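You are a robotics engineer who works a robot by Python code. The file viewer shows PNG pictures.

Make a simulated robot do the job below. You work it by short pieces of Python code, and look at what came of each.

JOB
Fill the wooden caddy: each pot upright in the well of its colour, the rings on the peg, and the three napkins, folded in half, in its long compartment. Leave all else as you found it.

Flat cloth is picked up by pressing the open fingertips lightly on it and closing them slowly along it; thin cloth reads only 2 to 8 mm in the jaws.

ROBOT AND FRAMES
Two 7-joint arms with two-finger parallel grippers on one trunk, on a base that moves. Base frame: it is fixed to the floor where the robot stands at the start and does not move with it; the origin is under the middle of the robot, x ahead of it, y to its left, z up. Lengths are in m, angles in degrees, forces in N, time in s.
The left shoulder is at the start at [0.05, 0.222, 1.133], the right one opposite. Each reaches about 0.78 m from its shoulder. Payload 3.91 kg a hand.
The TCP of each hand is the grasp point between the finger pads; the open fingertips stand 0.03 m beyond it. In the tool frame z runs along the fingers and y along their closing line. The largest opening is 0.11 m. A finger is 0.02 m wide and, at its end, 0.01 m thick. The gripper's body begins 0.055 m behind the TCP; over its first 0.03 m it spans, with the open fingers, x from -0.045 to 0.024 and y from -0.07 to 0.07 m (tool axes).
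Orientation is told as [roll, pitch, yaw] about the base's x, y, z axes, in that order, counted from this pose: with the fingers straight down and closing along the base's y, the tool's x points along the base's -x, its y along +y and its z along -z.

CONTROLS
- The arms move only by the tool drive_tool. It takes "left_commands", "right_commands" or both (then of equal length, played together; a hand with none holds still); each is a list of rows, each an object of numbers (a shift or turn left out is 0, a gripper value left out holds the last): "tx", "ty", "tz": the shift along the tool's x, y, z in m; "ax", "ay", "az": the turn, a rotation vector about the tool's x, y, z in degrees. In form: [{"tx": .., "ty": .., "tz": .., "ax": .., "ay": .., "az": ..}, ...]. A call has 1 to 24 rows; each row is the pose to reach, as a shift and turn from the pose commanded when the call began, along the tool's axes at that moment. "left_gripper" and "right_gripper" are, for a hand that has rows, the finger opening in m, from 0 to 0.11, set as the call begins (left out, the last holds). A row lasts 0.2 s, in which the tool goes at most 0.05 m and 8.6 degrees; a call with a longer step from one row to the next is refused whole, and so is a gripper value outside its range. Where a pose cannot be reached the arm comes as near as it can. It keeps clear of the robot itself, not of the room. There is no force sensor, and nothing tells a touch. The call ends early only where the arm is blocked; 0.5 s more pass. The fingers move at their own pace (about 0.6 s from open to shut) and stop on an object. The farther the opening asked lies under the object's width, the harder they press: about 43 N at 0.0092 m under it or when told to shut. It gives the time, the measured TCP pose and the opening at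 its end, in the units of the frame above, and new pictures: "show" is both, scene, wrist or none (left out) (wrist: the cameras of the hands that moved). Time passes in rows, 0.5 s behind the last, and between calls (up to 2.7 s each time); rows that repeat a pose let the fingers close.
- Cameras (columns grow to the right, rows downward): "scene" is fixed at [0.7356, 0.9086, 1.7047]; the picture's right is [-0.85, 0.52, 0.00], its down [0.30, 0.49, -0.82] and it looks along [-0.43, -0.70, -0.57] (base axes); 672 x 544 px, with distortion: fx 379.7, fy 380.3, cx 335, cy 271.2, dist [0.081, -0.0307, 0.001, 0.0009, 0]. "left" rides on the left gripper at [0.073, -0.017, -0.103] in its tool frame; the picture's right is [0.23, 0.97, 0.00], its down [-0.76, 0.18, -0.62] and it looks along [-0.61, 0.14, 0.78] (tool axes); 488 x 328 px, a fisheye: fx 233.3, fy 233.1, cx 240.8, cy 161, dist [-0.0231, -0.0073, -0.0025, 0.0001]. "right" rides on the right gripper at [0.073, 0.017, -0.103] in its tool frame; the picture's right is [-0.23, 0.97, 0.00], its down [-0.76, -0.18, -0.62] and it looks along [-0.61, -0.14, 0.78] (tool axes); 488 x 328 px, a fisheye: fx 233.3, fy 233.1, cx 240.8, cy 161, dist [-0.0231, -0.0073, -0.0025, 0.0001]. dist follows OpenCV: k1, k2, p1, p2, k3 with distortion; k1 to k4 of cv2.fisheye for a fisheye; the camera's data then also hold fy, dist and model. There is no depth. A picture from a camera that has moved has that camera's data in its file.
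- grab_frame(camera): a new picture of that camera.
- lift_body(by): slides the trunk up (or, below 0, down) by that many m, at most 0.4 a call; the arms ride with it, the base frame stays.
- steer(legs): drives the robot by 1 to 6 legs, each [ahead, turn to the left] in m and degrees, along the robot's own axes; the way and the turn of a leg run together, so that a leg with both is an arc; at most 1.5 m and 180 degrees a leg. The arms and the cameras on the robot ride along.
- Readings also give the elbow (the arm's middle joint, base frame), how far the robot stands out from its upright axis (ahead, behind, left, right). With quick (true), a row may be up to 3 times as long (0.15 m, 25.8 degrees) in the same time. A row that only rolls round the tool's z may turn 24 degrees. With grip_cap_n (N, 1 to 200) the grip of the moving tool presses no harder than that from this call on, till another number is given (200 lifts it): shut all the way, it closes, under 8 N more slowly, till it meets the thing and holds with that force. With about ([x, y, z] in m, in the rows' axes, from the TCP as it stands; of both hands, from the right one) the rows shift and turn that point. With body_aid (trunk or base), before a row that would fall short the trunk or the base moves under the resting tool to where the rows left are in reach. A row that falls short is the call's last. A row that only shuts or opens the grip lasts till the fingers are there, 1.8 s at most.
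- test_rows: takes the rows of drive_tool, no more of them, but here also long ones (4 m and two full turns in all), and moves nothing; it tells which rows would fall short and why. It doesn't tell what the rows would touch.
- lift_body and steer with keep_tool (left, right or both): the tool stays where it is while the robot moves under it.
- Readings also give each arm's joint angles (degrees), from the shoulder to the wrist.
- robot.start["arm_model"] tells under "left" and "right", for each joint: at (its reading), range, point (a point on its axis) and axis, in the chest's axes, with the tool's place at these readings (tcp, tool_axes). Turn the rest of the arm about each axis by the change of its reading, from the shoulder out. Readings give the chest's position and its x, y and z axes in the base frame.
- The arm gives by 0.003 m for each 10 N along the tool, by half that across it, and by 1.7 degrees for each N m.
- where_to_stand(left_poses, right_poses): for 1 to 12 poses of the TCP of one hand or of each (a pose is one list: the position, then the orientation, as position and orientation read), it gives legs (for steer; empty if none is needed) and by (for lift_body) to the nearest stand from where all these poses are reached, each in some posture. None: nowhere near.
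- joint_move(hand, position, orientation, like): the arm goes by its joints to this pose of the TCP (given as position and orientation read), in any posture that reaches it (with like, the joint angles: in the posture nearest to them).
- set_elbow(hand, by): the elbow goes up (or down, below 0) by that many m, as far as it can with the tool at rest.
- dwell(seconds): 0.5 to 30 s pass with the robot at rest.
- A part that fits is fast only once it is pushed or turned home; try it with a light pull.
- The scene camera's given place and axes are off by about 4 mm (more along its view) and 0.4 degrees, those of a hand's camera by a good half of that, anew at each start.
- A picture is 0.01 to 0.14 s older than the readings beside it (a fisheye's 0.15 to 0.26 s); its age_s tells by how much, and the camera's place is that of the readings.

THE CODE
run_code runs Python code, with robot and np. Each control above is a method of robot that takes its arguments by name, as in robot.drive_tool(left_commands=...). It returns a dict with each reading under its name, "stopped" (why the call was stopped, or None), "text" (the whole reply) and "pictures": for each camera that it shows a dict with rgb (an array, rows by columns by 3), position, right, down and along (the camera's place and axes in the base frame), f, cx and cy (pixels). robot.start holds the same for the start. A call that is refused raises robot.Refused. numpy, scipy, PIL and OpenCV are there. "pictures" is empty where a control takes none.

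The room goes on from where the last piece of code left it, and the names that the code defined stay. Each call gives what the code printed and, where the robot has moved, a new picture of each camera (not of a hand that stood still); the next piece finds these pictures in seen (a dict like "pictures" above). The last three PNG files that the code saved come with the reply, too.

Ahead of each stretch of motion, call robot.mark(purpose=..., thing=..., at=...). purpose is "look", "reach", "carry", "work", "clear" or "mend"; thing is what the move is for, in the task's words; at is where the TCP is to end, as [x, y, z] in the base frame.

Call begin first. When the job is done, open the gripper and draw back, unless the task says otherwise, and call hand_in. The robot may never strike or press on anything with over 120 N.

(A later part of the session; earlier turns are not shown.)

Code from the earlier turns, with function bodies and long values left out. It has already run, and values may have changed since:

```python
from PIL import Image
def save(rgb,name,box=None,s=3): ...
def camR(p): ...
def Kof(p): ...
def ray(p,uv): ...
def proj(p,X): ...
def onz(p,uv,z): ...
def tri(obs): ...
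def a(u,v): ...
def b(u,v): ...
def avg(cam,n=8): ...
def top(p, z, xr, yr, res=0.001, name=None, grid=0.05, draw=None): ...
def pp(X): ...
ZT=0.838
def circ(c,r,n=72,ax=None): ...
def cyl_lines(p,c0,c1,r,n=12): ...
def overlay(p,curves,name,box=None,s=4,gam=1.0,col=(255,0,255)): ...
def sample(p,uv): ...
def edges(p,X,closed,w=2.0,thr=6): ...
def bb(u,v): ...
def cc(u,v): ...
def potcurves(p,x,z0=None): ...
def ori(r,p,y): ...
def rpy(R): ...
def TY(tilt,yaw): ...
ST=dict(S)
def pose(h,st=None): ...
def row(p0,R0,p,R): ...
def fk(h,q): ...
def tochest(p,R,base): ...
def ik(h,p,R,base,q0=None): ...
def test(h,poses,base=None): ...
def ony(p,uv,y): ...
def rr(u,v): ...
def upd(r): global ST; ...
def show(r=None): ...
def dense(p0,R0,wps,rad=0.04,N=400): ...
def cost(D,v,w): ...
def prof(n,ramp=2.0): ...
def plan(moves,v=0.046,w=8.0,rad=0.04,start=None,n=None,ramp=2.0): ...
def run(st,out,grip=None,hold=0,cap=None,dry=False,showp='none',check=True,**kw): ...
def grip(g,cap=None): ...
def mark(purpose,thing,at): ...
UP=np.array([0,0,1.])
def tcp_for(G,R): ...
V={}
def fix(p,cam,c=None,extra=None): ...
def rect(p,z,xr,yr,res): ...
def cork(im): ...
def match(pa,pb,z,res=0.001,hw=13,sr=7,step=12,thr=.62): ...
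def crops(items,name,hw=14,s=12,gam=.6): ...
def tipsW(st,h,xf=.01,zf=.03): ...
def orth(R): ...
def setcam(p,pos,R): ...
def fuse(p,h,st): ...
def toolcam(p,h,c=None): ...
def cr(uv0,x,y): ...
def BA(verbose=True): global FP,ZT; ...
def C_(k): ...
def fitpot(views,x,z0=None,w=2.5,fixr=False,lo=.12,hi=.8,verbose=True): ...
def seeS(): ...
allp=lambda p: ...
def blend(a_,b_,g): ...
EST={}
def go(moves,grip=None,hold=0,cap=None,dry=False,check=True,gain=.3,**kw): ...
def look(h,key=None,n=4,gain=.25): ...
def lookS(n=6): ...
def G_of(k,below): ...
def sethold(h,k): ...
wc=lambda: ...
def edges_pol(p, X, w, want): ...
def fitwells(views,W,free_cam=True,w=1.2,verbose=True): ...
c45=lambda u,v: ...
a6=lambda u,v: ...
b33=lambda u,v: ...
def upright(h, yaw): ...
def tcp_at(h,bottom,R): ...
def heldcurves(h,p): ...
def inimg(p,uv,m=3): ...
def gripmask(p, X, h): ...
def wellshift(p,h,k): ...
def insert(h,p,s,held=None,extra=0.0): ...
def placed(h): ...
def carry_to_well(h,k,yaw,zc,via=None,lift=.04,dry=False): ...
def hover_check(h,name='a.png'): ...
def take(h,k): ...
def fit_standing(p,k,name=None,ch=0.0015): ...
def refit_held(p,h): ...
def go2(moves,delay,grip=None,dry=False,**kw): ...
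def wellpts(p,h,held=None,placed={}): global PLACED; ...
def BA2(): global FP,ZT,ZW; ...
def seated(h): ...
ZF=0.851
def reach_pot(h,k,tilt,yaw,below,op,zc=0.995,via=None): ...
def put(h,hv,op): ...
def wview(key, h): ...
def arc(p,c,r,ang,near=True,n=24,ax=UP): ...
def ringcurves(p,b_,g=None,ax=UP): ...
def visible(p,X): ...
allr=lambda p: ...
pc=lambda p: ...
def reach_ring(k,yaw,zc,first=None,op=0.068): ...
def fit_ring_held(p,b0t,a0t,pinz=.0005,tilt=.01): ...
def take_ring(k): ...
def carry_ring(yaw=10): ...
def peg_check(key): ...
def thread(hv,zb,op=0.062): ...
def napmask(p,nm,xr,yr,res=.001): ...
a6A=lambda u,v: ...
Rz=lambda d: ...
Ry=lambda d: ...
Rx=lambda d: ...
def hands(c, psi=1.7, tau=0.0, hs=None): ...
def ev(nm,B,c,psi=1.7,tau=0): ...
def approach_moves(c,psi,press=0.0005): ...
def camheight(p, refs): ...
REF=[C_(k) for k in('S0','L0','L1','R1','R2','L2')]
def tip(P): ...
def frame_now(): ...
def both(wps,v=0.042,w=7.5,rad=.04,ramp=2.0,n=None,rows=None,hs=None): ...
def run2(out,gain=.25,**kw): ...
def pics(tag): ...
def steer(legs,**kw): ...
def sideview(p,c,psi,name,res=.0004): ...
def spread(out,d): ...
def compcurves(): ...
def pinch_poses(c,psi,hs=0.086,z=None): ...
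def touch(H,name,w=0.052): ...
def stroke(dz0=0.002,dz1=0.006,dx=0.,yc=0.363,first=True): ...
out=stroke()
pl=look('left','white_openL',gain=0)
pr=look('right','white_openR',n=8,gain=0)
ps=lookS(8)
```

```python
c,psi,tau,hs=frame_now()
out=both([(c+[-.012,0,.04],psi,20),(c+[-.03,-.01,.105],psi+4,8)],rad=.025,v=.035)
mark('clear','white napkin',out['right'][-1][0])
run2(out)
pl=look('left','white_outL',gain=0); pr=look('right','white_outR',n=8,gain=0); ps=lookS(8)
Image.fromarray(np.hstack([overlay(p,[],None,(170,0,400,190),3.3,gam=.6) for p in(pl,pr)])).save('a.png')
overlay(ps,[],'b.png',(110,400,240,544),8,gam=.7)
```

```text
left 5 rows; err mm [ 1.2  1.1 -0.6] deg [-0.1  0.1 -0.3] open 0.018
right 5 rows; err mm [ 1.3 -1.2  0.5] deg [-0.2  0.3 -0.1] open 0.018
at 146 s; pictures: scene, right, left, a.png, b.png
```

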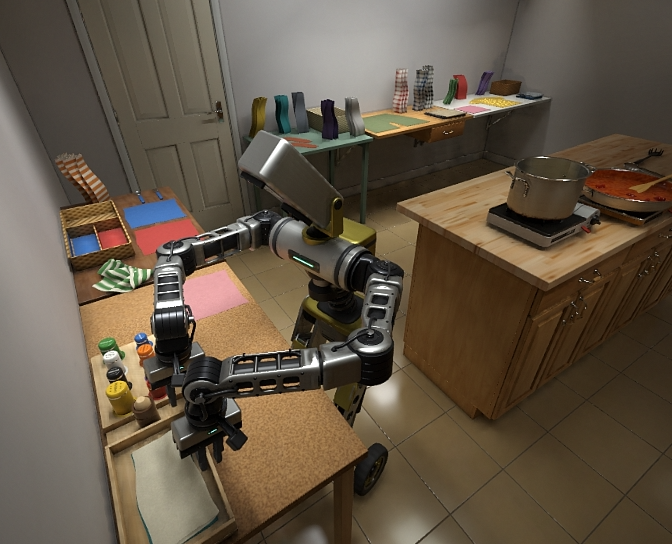

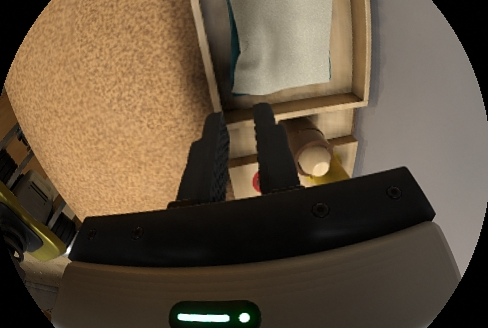

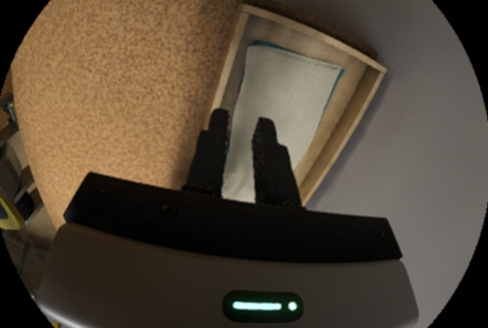

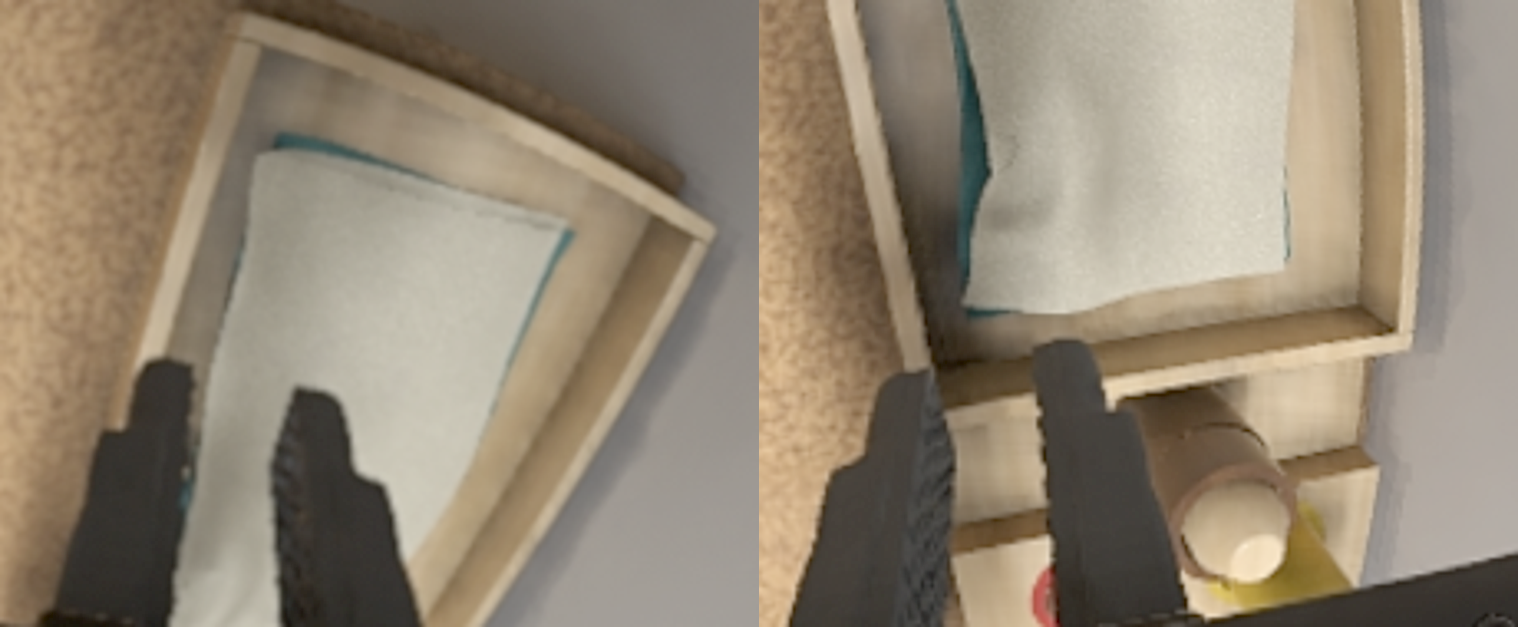

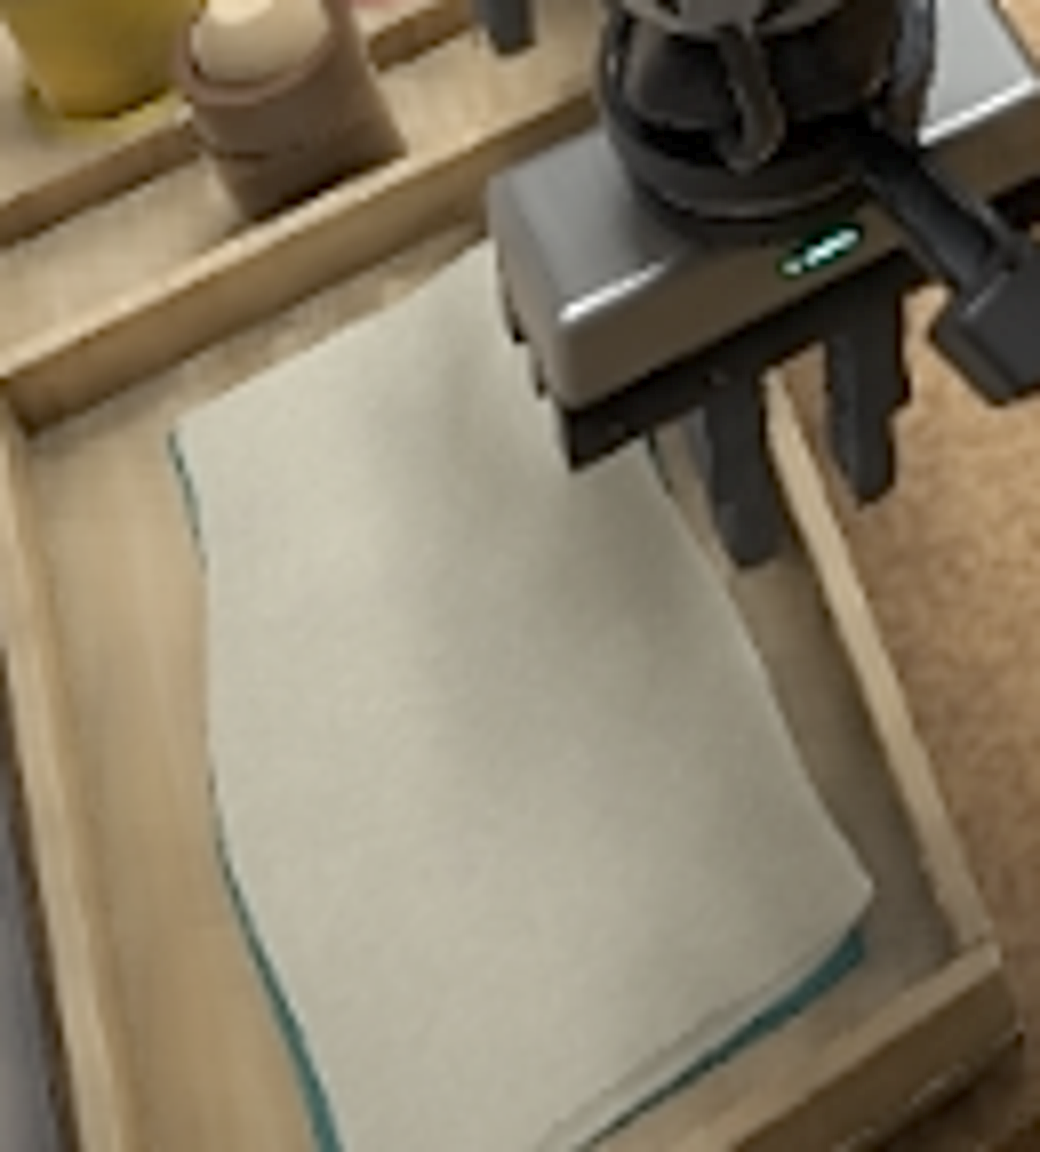

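```python
Bn=(0.247,0.0935,-21.5); B0=ST['robot x, y, heading']
def equiv(P,Bn):
    Rb=Rz(B0[2]-Bn[2]); o=np.array([B0[0],B0[1],0]); return (Rb@(P[0]-[Bn[0],Bn[1],0])+o,Rb@P[1])
Hp_=pinch_poses((0.578,-0.277),1.0)
c,psi,tau,hs=frame_now(); print(c,psi,tau,hs)
cE=equiv((np.array([0.575,-0.265,0.985]),np.eye(3)),Bn)[0]; print(cE)
out=both([(cE,1.0+B0[2]-Bn[2],0)],ramp=2.5)
for a_,b_ in zip(out['left'],out['right']): print(tip(a_),tip(b_))
args={h+'_commands':[row(*EST[h],*P) for P in out[h]]+[row(*EST[h],*equiv((Hp_[h][0]+dz*UP,Hp_[h][1]),Bn)) for dz in(.06,0,.07,.15)] for h in out}
print(robot.test_rows(**args)['text'])
```

```text
[0.7404 0.3529 0.9759] 5.767279365486655 7.937477461386973 0.08711193435206491
[0.7284 0.0272 0.985 ]
[0.7292 0.4272 0.9757] [0.7506 0.2543 0.9768]
[0.7239 0.3995 0.9762] [0.754  0.2279 0.9778]
[0.7165 0.3609 0.977 ] [0.7586 0.1919 0.9791]
[0.7094 0.3223 0.9778] [0.763  0.1566 0.9803]
[0.7024 0.2836 0.9788] [0.7673 0.122  0.9814]
[0.6956 0.2449 0.9798] [0.7714 0.088  0.9824]
[0.6891 0.2061 0.9809] [0.7753 0.0547 0.9833]
[0.6828 0.1672 0.9821] [0.7789 0.022  0.9841]
[0.6767 0.1283 0.9834] [ 0.7824 -0.0103  0.9848]
[0.6729 0.1029 0.9842] [ 0.7844 -0.0309  0.9853]
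[0.6715 0.0932 0.9846] [ 0.7852 -0.0388  0.9854]
every row is in reach
at 146 s; pictures: scene
```

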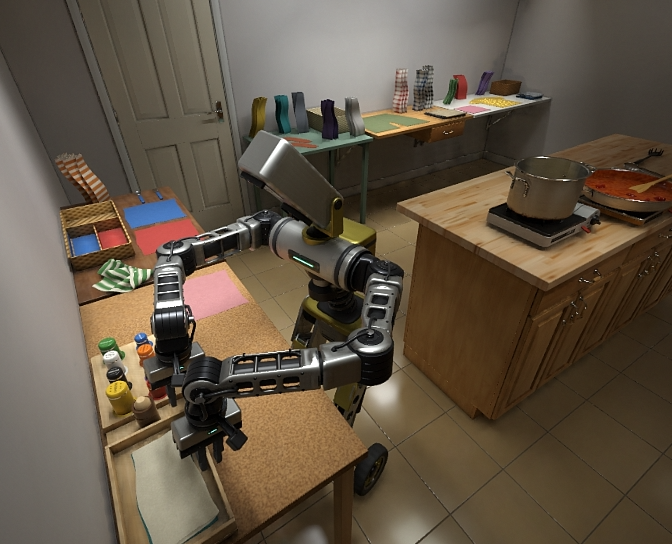

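```python
mark('reach','pink napkin',Hp_['right'][0]+.02*UP)
run2(out,grip={'left':0.052,'right':0.052})
pS=lookS(8); overlay(pS,[],'b.png',(110,400,240,544),8,gam=.7)
steer([[0,Bn[2]-B0[2]]])
print(frame_now())
pl=look('left','pink_hiL',gain=0.3); pr=look('right','pink_hiR',gain=0.3)
Image.fromarray(np.hstack([top(p,ZT+.001,(0.41,0.75),(-0.45,-0.10),0.0005) for p in(pl,pr)])).save('a.png')
for p in(pl,pr): print(p['tcp']); camheight(p,REF)
```

```text
left 11 rows; err mm [ 2.  -1.4 -1.2] deg [-0.  -0.1  0.3] open 0.0519
right 11 rows; err mm [-0.8  0.7  0.1] deg [-0.  -0.1  0. ] open 0.0521
pred err [-0.9  1.3 -1.4]
None
left [0.5729, -0.1794, 1.0135] [0.0, 0.1, -88.9] open 0.0519 q [103.8, -10.7, -94.1, 69.4, 105.1, -88.7, 12.5] elb [0.6117, 0.1087, 1.2032]
right [0.5747, -0.3512, 1.0134] [0.0, 0.2, -89.1] open 0.0521 q [93.1, 55.0, -81.7, 93.9, -87.3, 100.6, -73.6] elb [0.2969, -0.4152, 1.1477]
t 151.5 base [0.251, 0.0961, -22.2] chest [0.2498, 0.0934, 1.1371] stopped None
(array([ 0.5741, -0.2658,  0.984 ]), np.float64(0.3446961858168717), np.float64(0.009720445921634619), np.float64(0.08652150393736815))
[ 0.5733 -0.1794  1.0134]
 n 688 shift mm [ 1.7 -0.  -0.4]
[ 0.5748 -0.3521  1.0147]
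 n 439 shift mm [ 1.7  1.  -0.3]
at 152 s; pictures: scene, right, left, b.png, a.png
```

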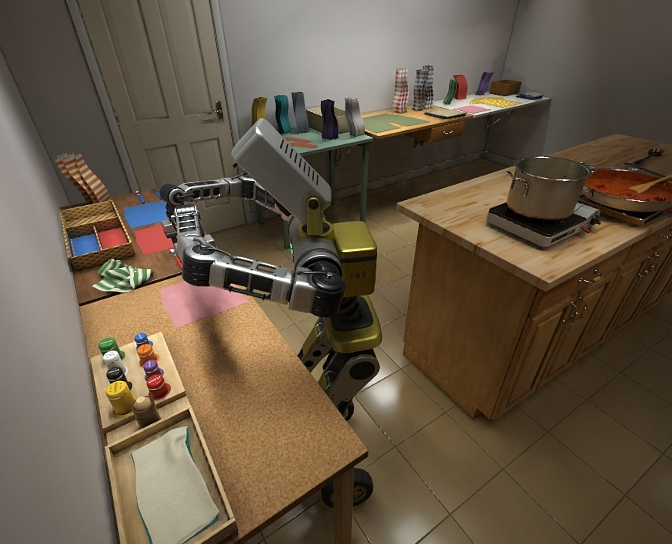

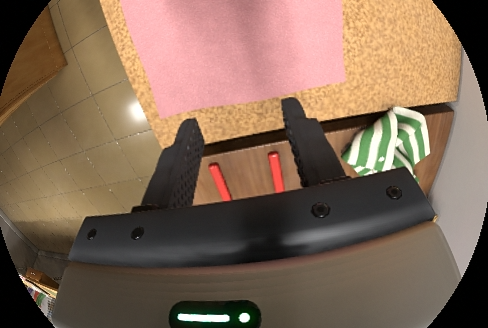

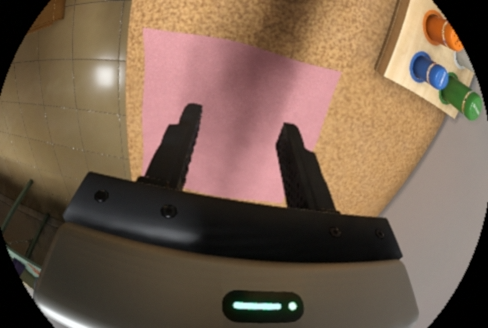

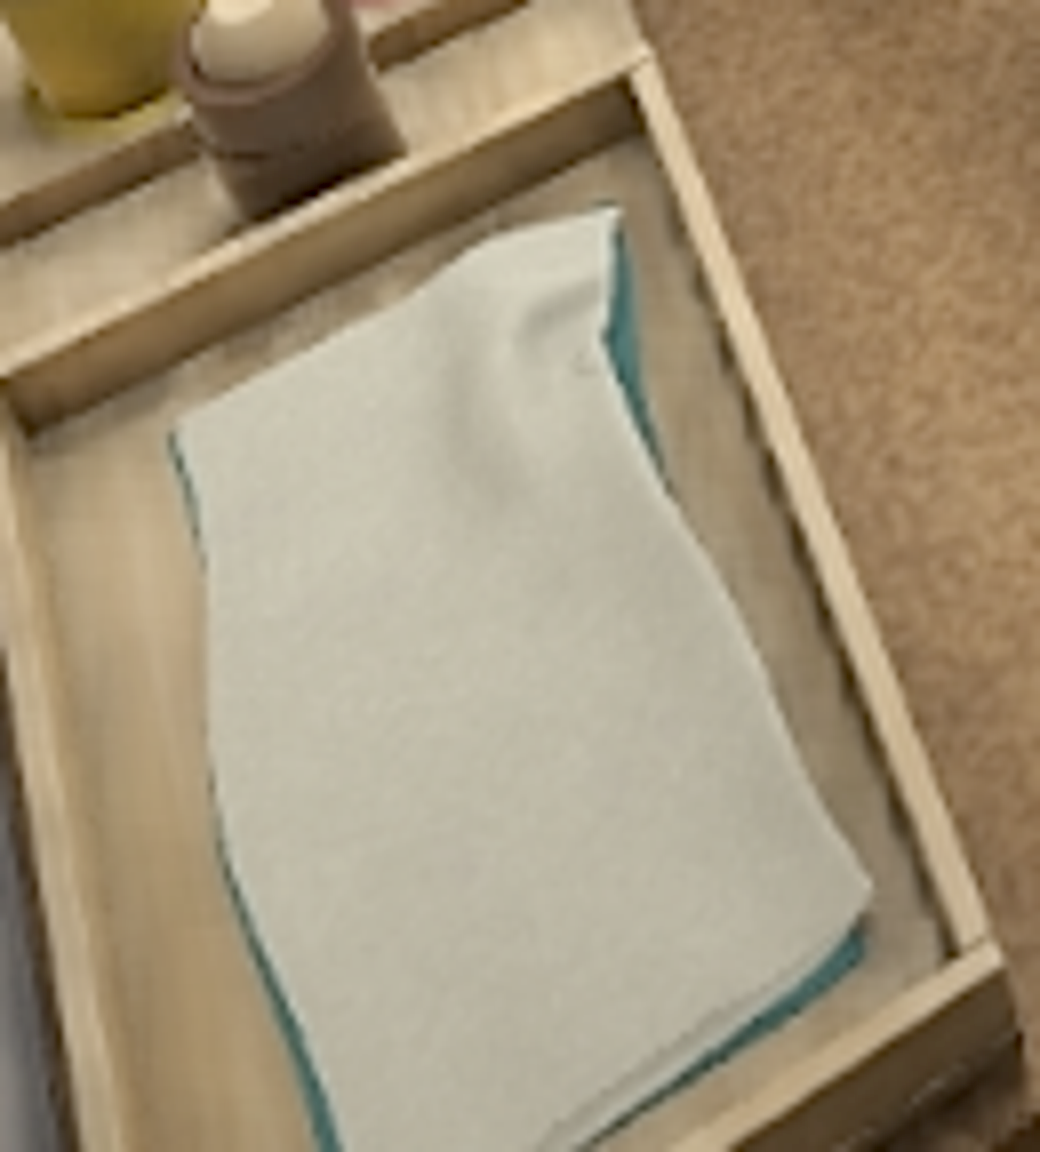

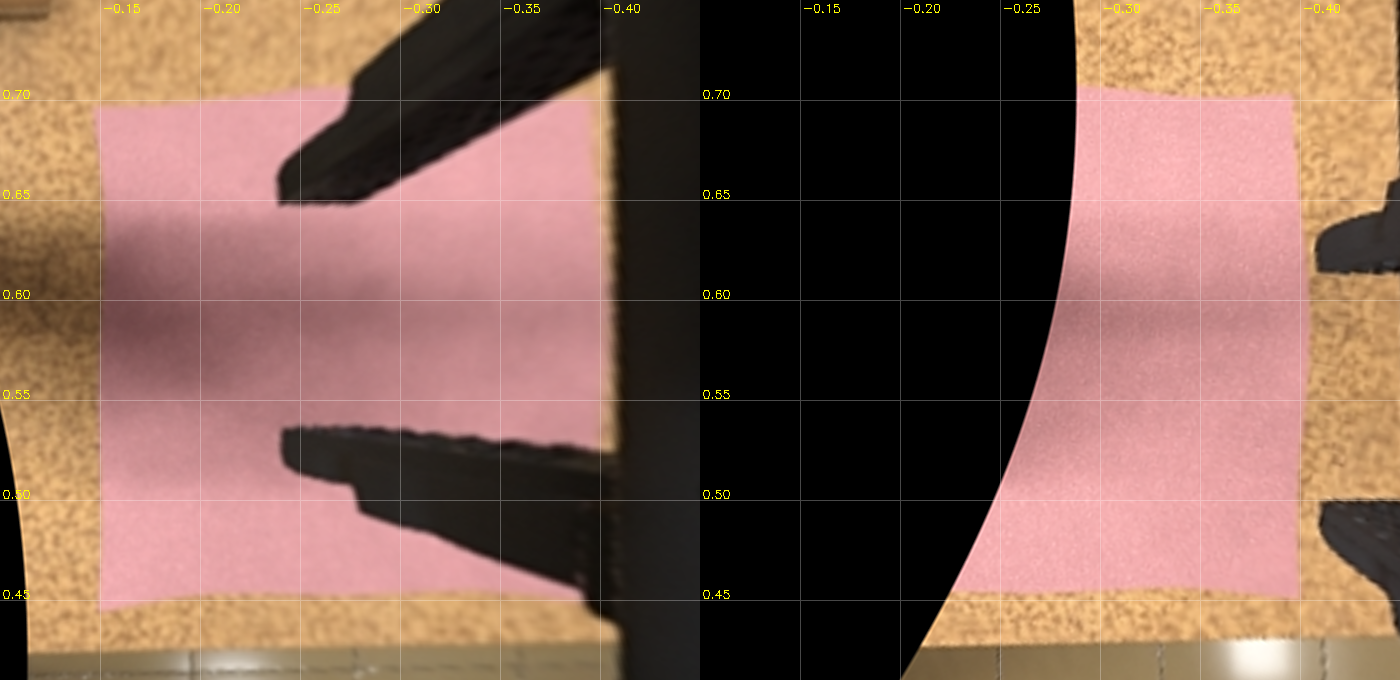

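```python
Rk=Rz(0.8)@ori(0,0,-90)
Hk={'left':(np.array([0.5757,-0.1905,0.8705]),Rk),'right':(np.array([0.578,-0.365,0.8705]),Rk)}
out={}; fk0={h:fk(h,ST[h+'_joint angles'])[0][2]+ST['chest position'][2] for h in Hk}; z0={h:EST[h][0][2] for h in Hk}
for h,(p,R) in Hk.items():
    d=EST[h][0]-p; out[h]=[(p+d*[k*k,k*k,k],blend((p,R),EST[h],k)[1]) for k in(.88,.64,.38,.17,.06,.015,0)]
mark('reach','pink napkin',Hk['right'][0]); run2(out,gain=0)
for h in Hk:
    print(h,'fk drop',round((fk(h,ST[h+'_joint angles'])[0][2]+ST['chest position'][2]-fk0[h])*1000,1),'cmd',round((Hk[h][0][2]-z0[h])*1000,1),'z',ST[h+'_position'][2])
    p=look(h,'pink_touch'+h,gain=0); print(p['tcp']); camheight(p,REF)
Image.fromarray(np.hstack([top(fix(V['pink_touch'+h],h),ZT+.001,(0.41,0.75),(-0.45,-0.10),0.0005) for h in Hk])).save('a.png')
```

```text
left 7 rows; err mm [ 0.7 -0.3  0.6] deg [ 0.  -0.1  0.3] open 0.052
right 7 rows; err mm [0.3 0.4 0.3] deg [ 0.1 -0.1  0.1] open 0.0521
left fk drop -141.2 cmd -142.9 z 0.8711
[ 0.5765 -0.191   0.8711]
 n 476 shift mm [ 0.3 -0.  -0.3]
right fk drop -142.1 cmd -144.2 z 0.8708
[ 0.5782 -0.3643  0.8712]
 n 269 shift mm [0.3 0.2 1.8]
at 153 s; pictures: scene, right, left, a.png
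```

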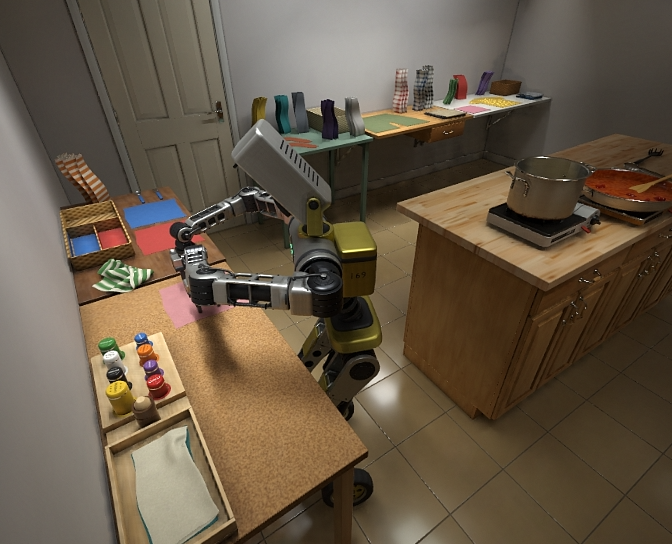

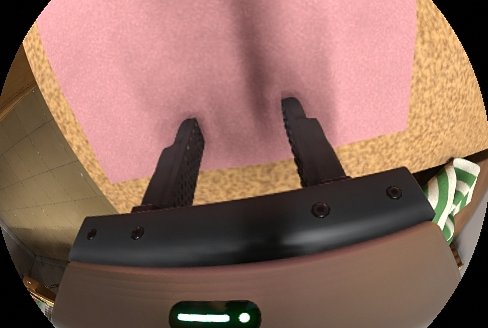

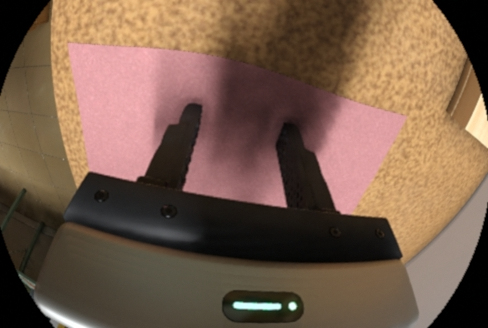

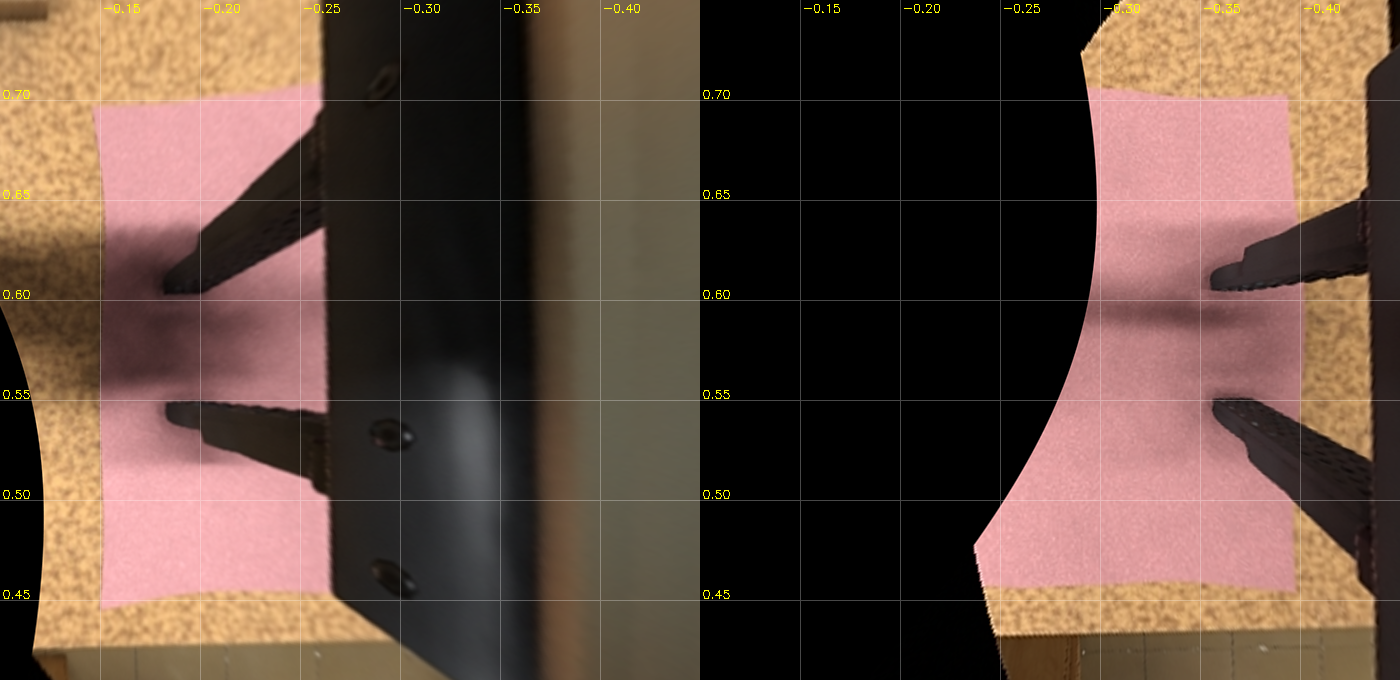

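```python
t,R=EST['right']
run2({'right':[(t-0.0011*UP,R)]},gain=0)
p=look('right','pink_touch2',gain=0); print(p['tcp'],fk('right',ST['right_joint angles'])[0][2]+ST['chest position'][2]-fk0['right']); camheight(p,REF)
```

```text
right 1 rows; err mm [0.3 0.4 1.3] deg [ 0.1 -0.1  0.1] open 0.0521
[ 0.5782 -0.3643  0.8711] -0.1420857888735254
 n 269 shift mm [ 0.5  0.1 -0.1]
at 154 s; pictures: scene
```

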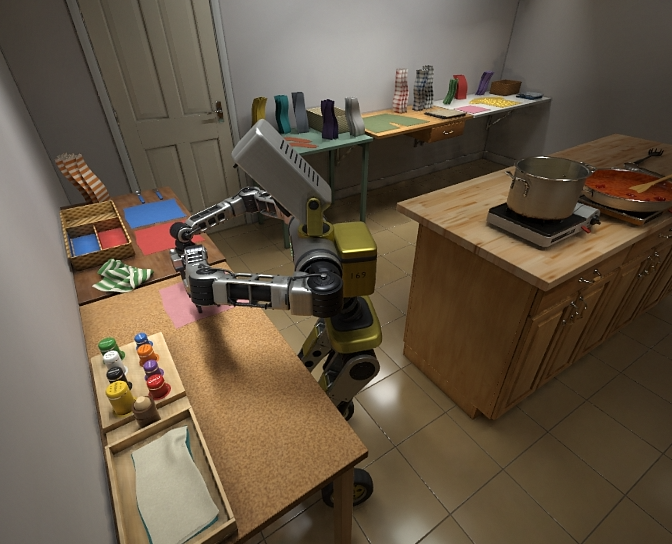

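```python
mark('work','pink napkin',Hk['right'][0])
t,R=EST['right']
out={'left':[EST['left']]*3,'right':[(t+0.0011*UP,R)]*3}
run2(out,gain=0,grip={'left':0,'right':0},cap=15); print(ST['t'])
pl=look('left','pink_pinL',gain=0); pr=look('right','pink_pinR',gain=0)
Image.fromarray(np.hstack([top(p,ZT+.001,(0.41,0.75),(-0.45,-0.10),0.0005) for p in(pl,pr)])).save('a.png')
Image.fromarray(np.hstack([overlay(p,[],None,(190,60,300,170),6.5,gam=.7) for p in(pl,pr)])).save('b.png')
```

```text
left 3 rows; err mm [-0.6 -0.7  0.4] deg [-0.2 -0.1  0.2] open 0.0415
right 3 rows; err mm [-0.1  0.9  0.2] deg [-0.3 -0.   0.3] open 0.0376
154.6
at 155 s; pictures: scene, right, left, a.png, b.png
```

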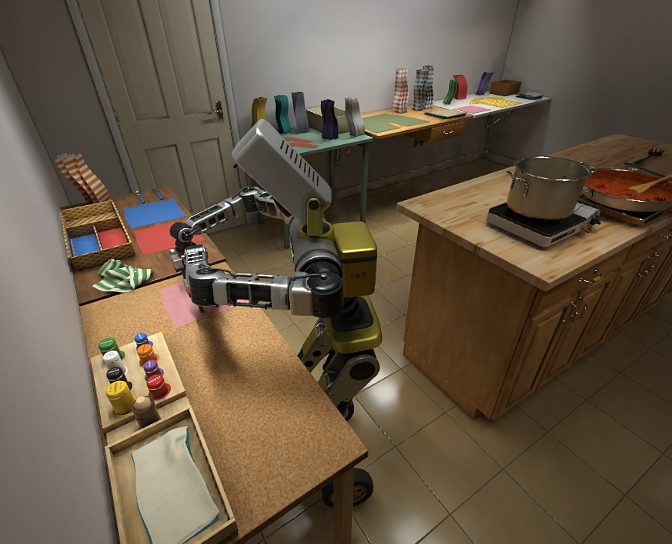

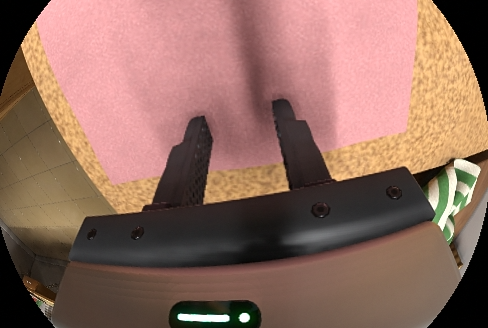

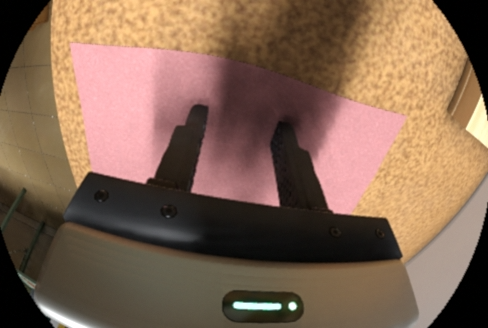

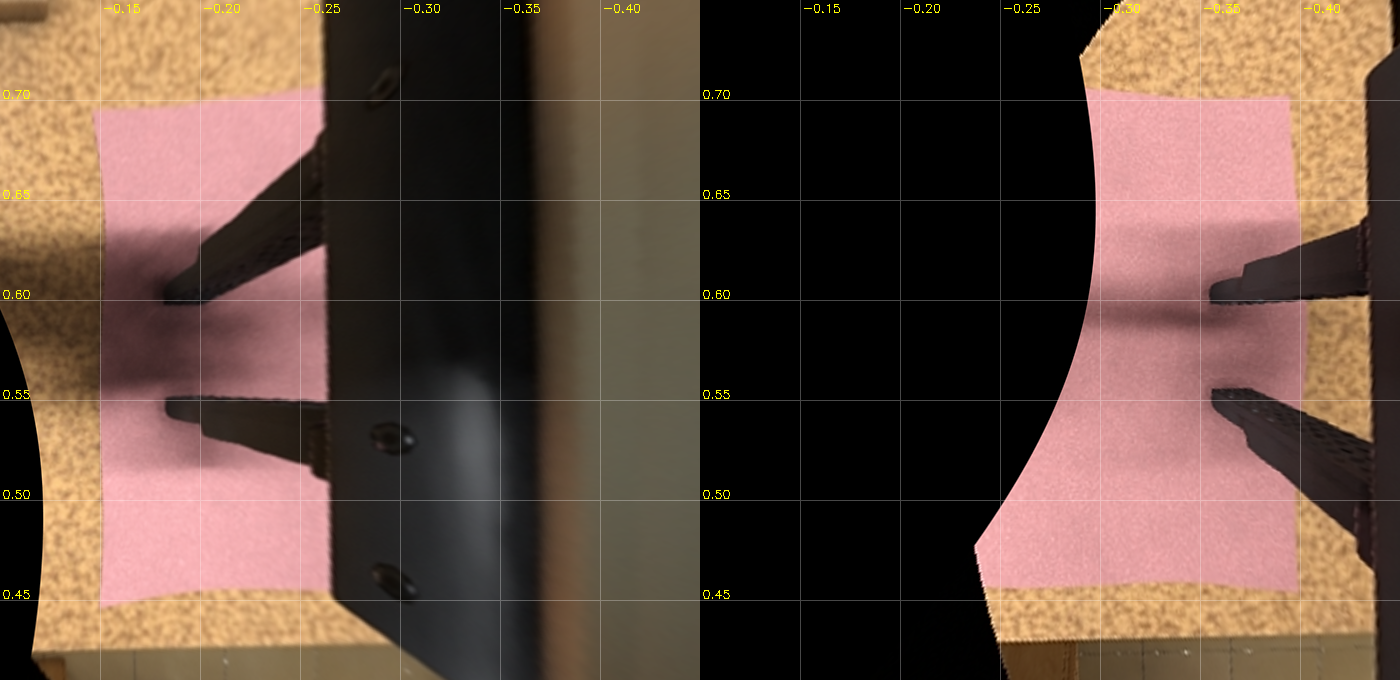

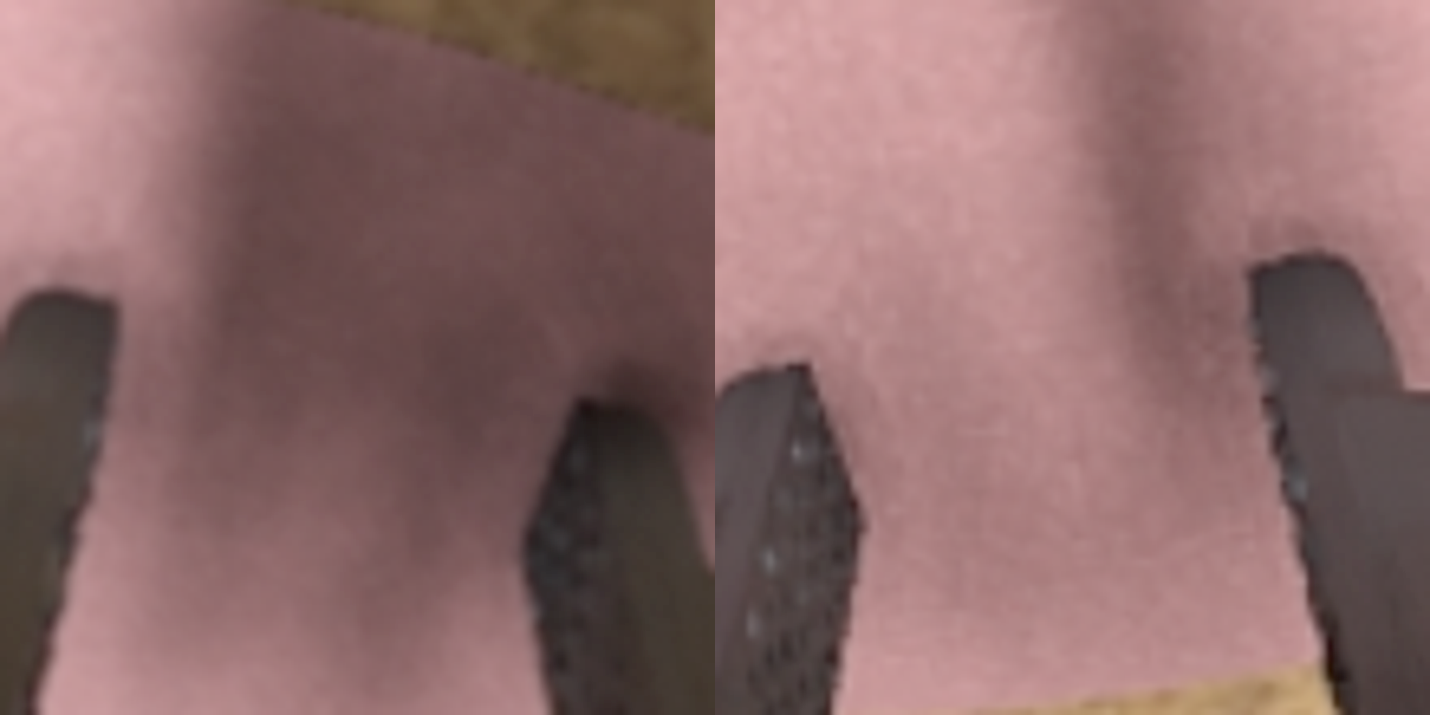

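```python
grip({'left':0,'right':0},cap=15); print(ST['t'])
pl=look('left','pink_pinL',gain=0); pr=look('right','pink_pinR',gain=0)
Image.fromarray(np.hstack([top(p,ZT+.001,(0.41,0.75),(-0.45,-0.10),0.0005) for p in(pl,pr)])).save('a.png')
Image.fromarray(np.hstack([overlay(p,[],None,(190,60,300,170),6.5,gam=.7) for p in(pl,pr)])).save('b.png')
```

```text
{'left': 0.0308, 'right': 0.0267} None
155.4
at 156 s; pictures: scene, right, left, a.png, b.png
```

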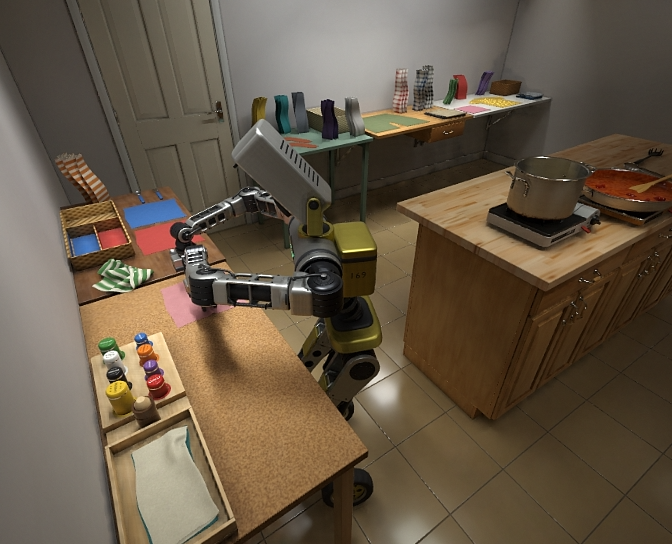

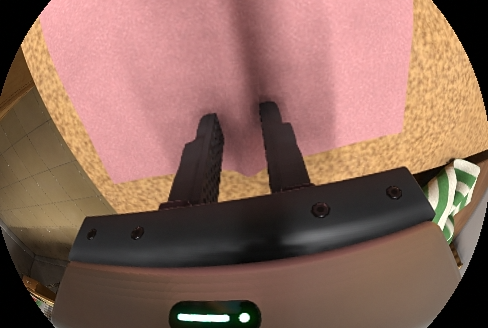

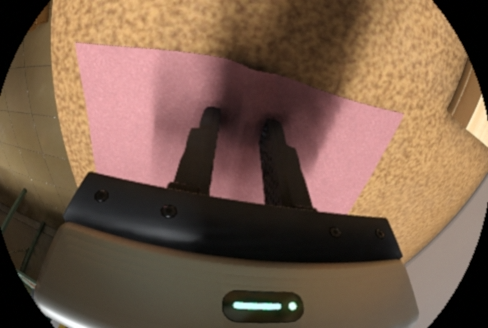

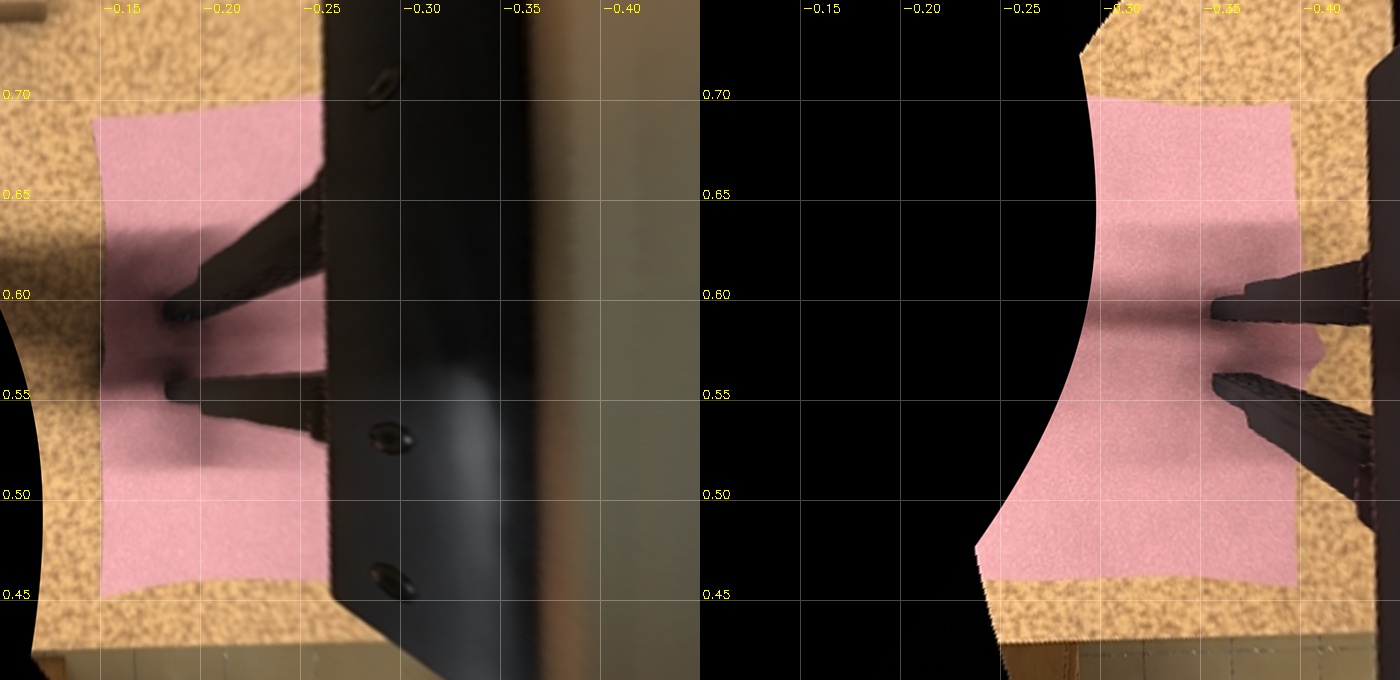

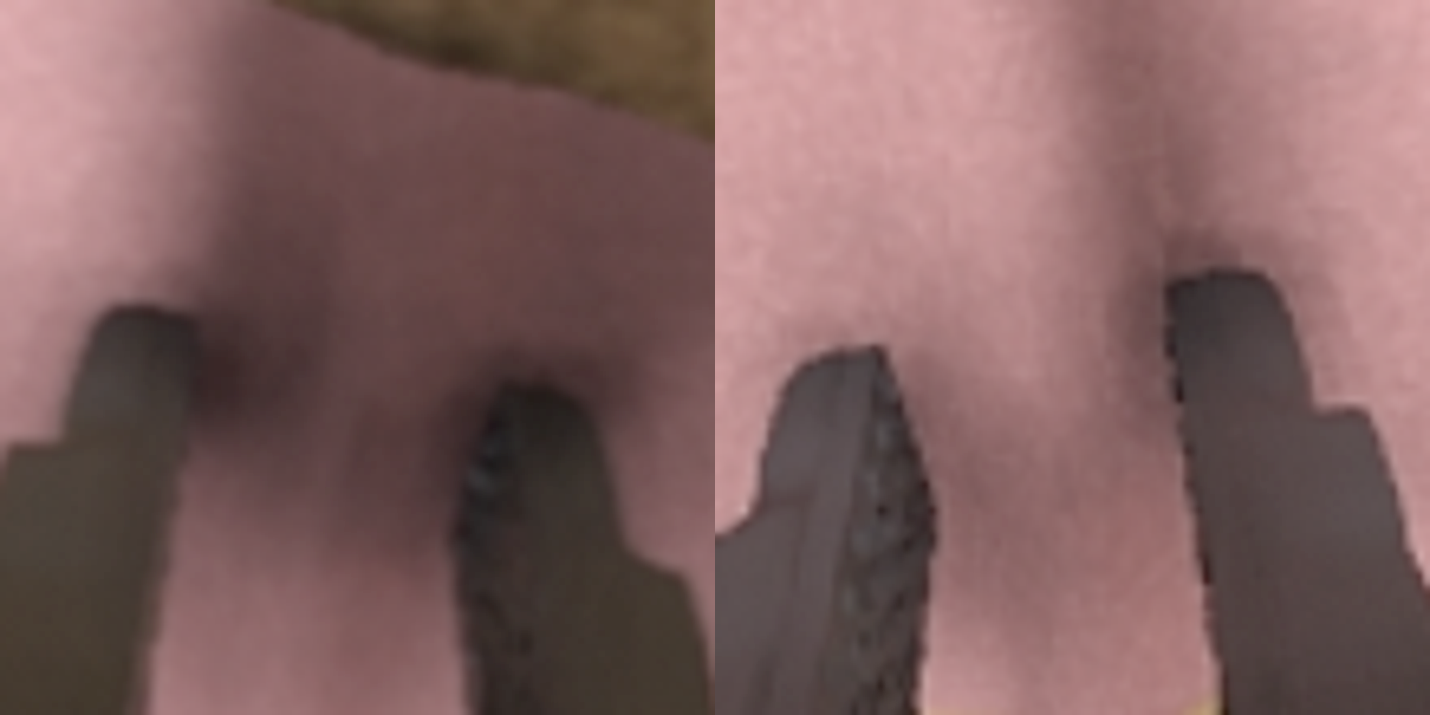

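```python
upd(robot.dwell(seconds=2.4)); print(ST['t'],ST['left_opening'],ST['right_opening'])
pl=look('left','pink_pinL',gain=0); pr=look('right','pink_pinR',gain=0)
Image.fromarray(np.hstack([top(p,ZT+.001,(0.41,0.75),(-0.45,-0.10),0.0005) for p in(pl,pr)])).save('a.png')
Image.fromarray(np.hstack([overlay(p,[],None,(190,60,300,170),6.5,gam=.7) for p in(pl,pr)])).save('b.png')
```

```text
158.1 0.0021 0.0021
at 158 s; pictures: scene, right, left, a.png, b.png
```

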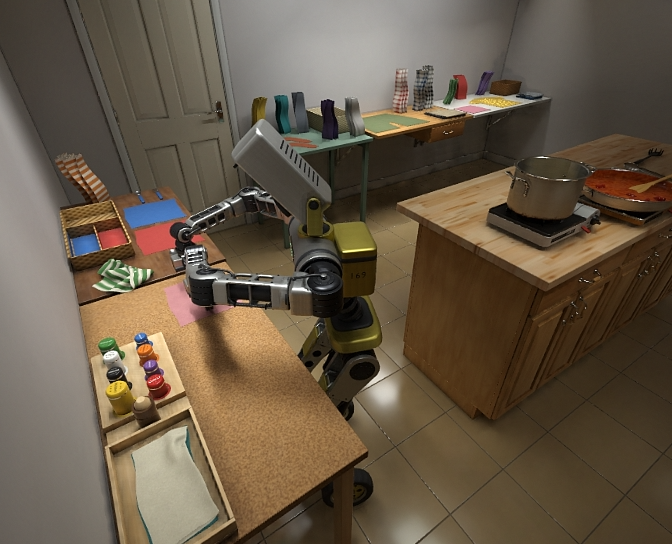

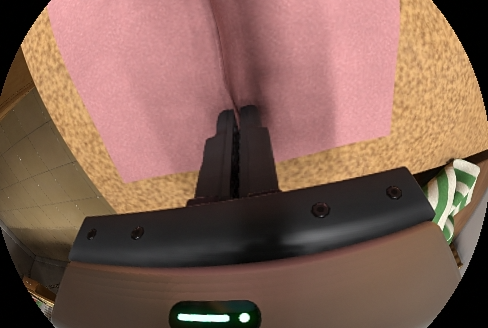

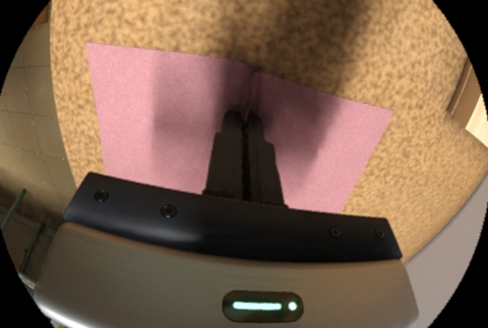

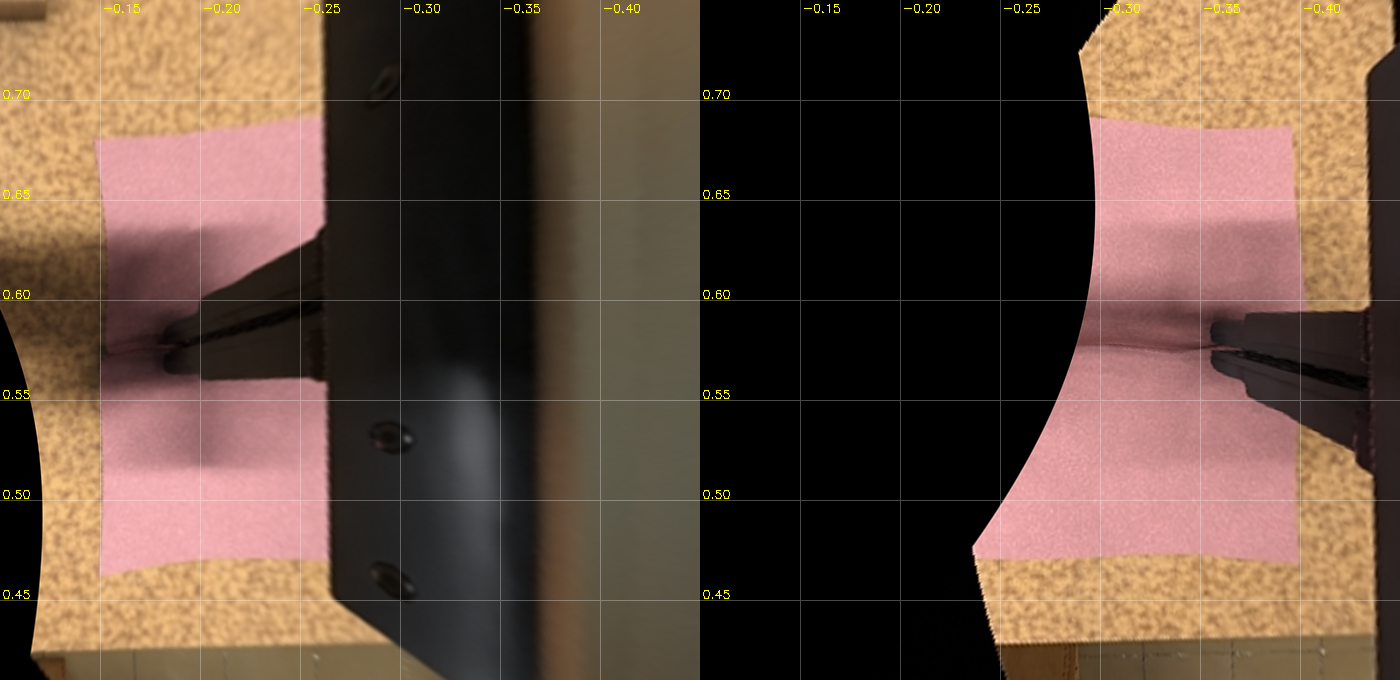

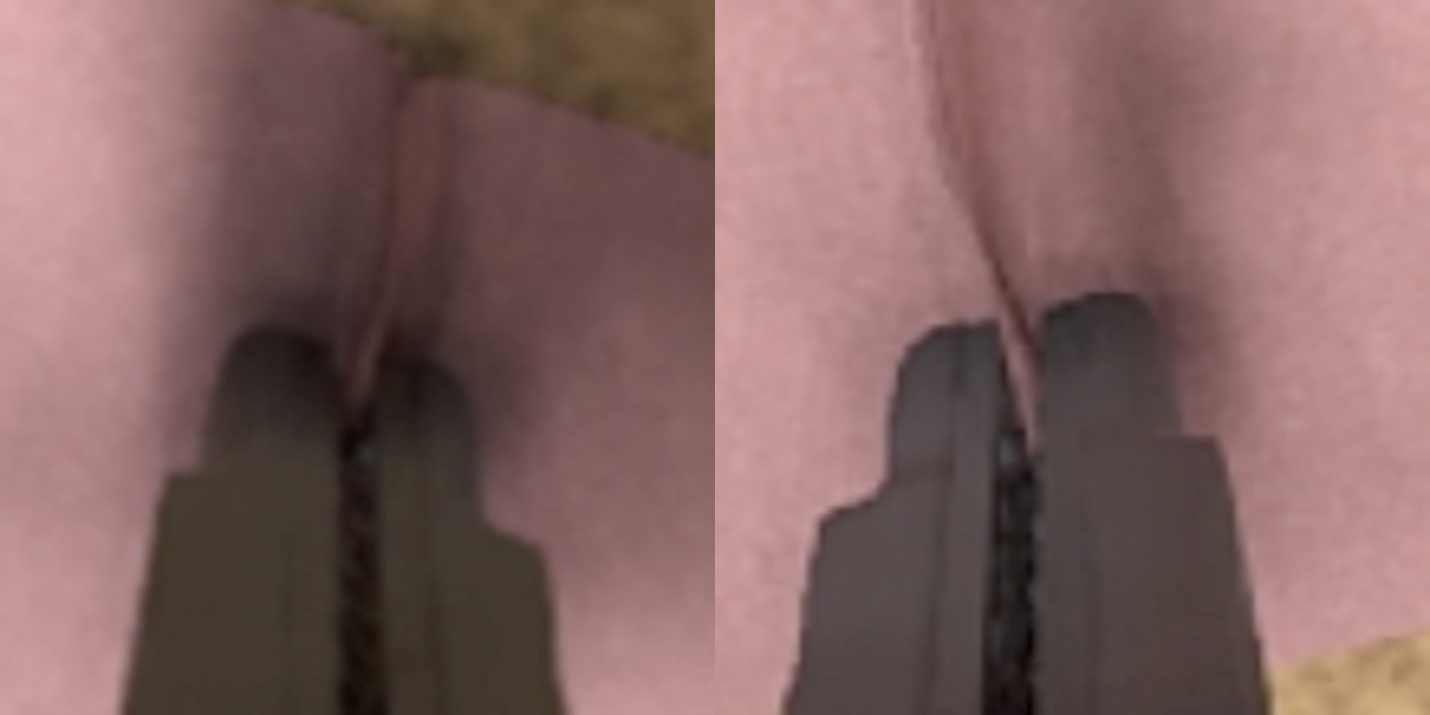

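```python
c,psi,tau,hs=frame_now(); print(c,psi,hs)
out=spread(both([(c+[0.002,0.004,0.155],psi,0),(np.array([0.575,-0.13,1.005]),-15,0)],v=.036,rad=.045,ramp=2.5),.001)
for a_,b_ in zip(out['left'],out['right']): print((tip(a_)+tip(b_))/2)
mark('work','pink napkin',out['right'][-1][0])
run2(out,cap=25,grip={'left':0,'right':0})
if min(ST['left_opening'],ST['right_opening'])<.001: raise Exception('lost')
pl=look('left','pink_upL',gain=0); pr=look('right','pink_upR',gain=0)
Image.fromarray(np.hstack([overlay(p,[],None,(160,0,330,170),4.3,gam=.7) for p in(pl,pr)])).save('a.png')
```

```text
[ 0.5768 -0.2777  0.8405] 0.7551441974473915 0.08725757846743169
[ 0.577  -0.2775  0.8508]
[ 0.5773 -0.2769  0.8741]
[ 0.5777 -0.276   0.9065]
[ 0.5781 -0.2752  0.9388]
[ 0.5784 -0.2715  0.9708]
[ 0.5782 -0.2503  0.9936]
[ 0.5774 -0.2195  0.9991]
[ 0.5766 -0.1884  1.0011]
[ 0.5757 -0.1575  1.0032]
[ 0.5752 -0.1376  1.0045]
[ 0.575 -0.13   1.005]
left 11 rows; err mm [-0.8 -1.   0.3] deg [ 0.2 -0.1  0.6] open 0.0021
right 11 rows; err mm [-0.5  2.1  0.1] deg [-0.1  0.1  0.4] open 0.0021
at 161 s; pictures: scene, right, left, a.png
```

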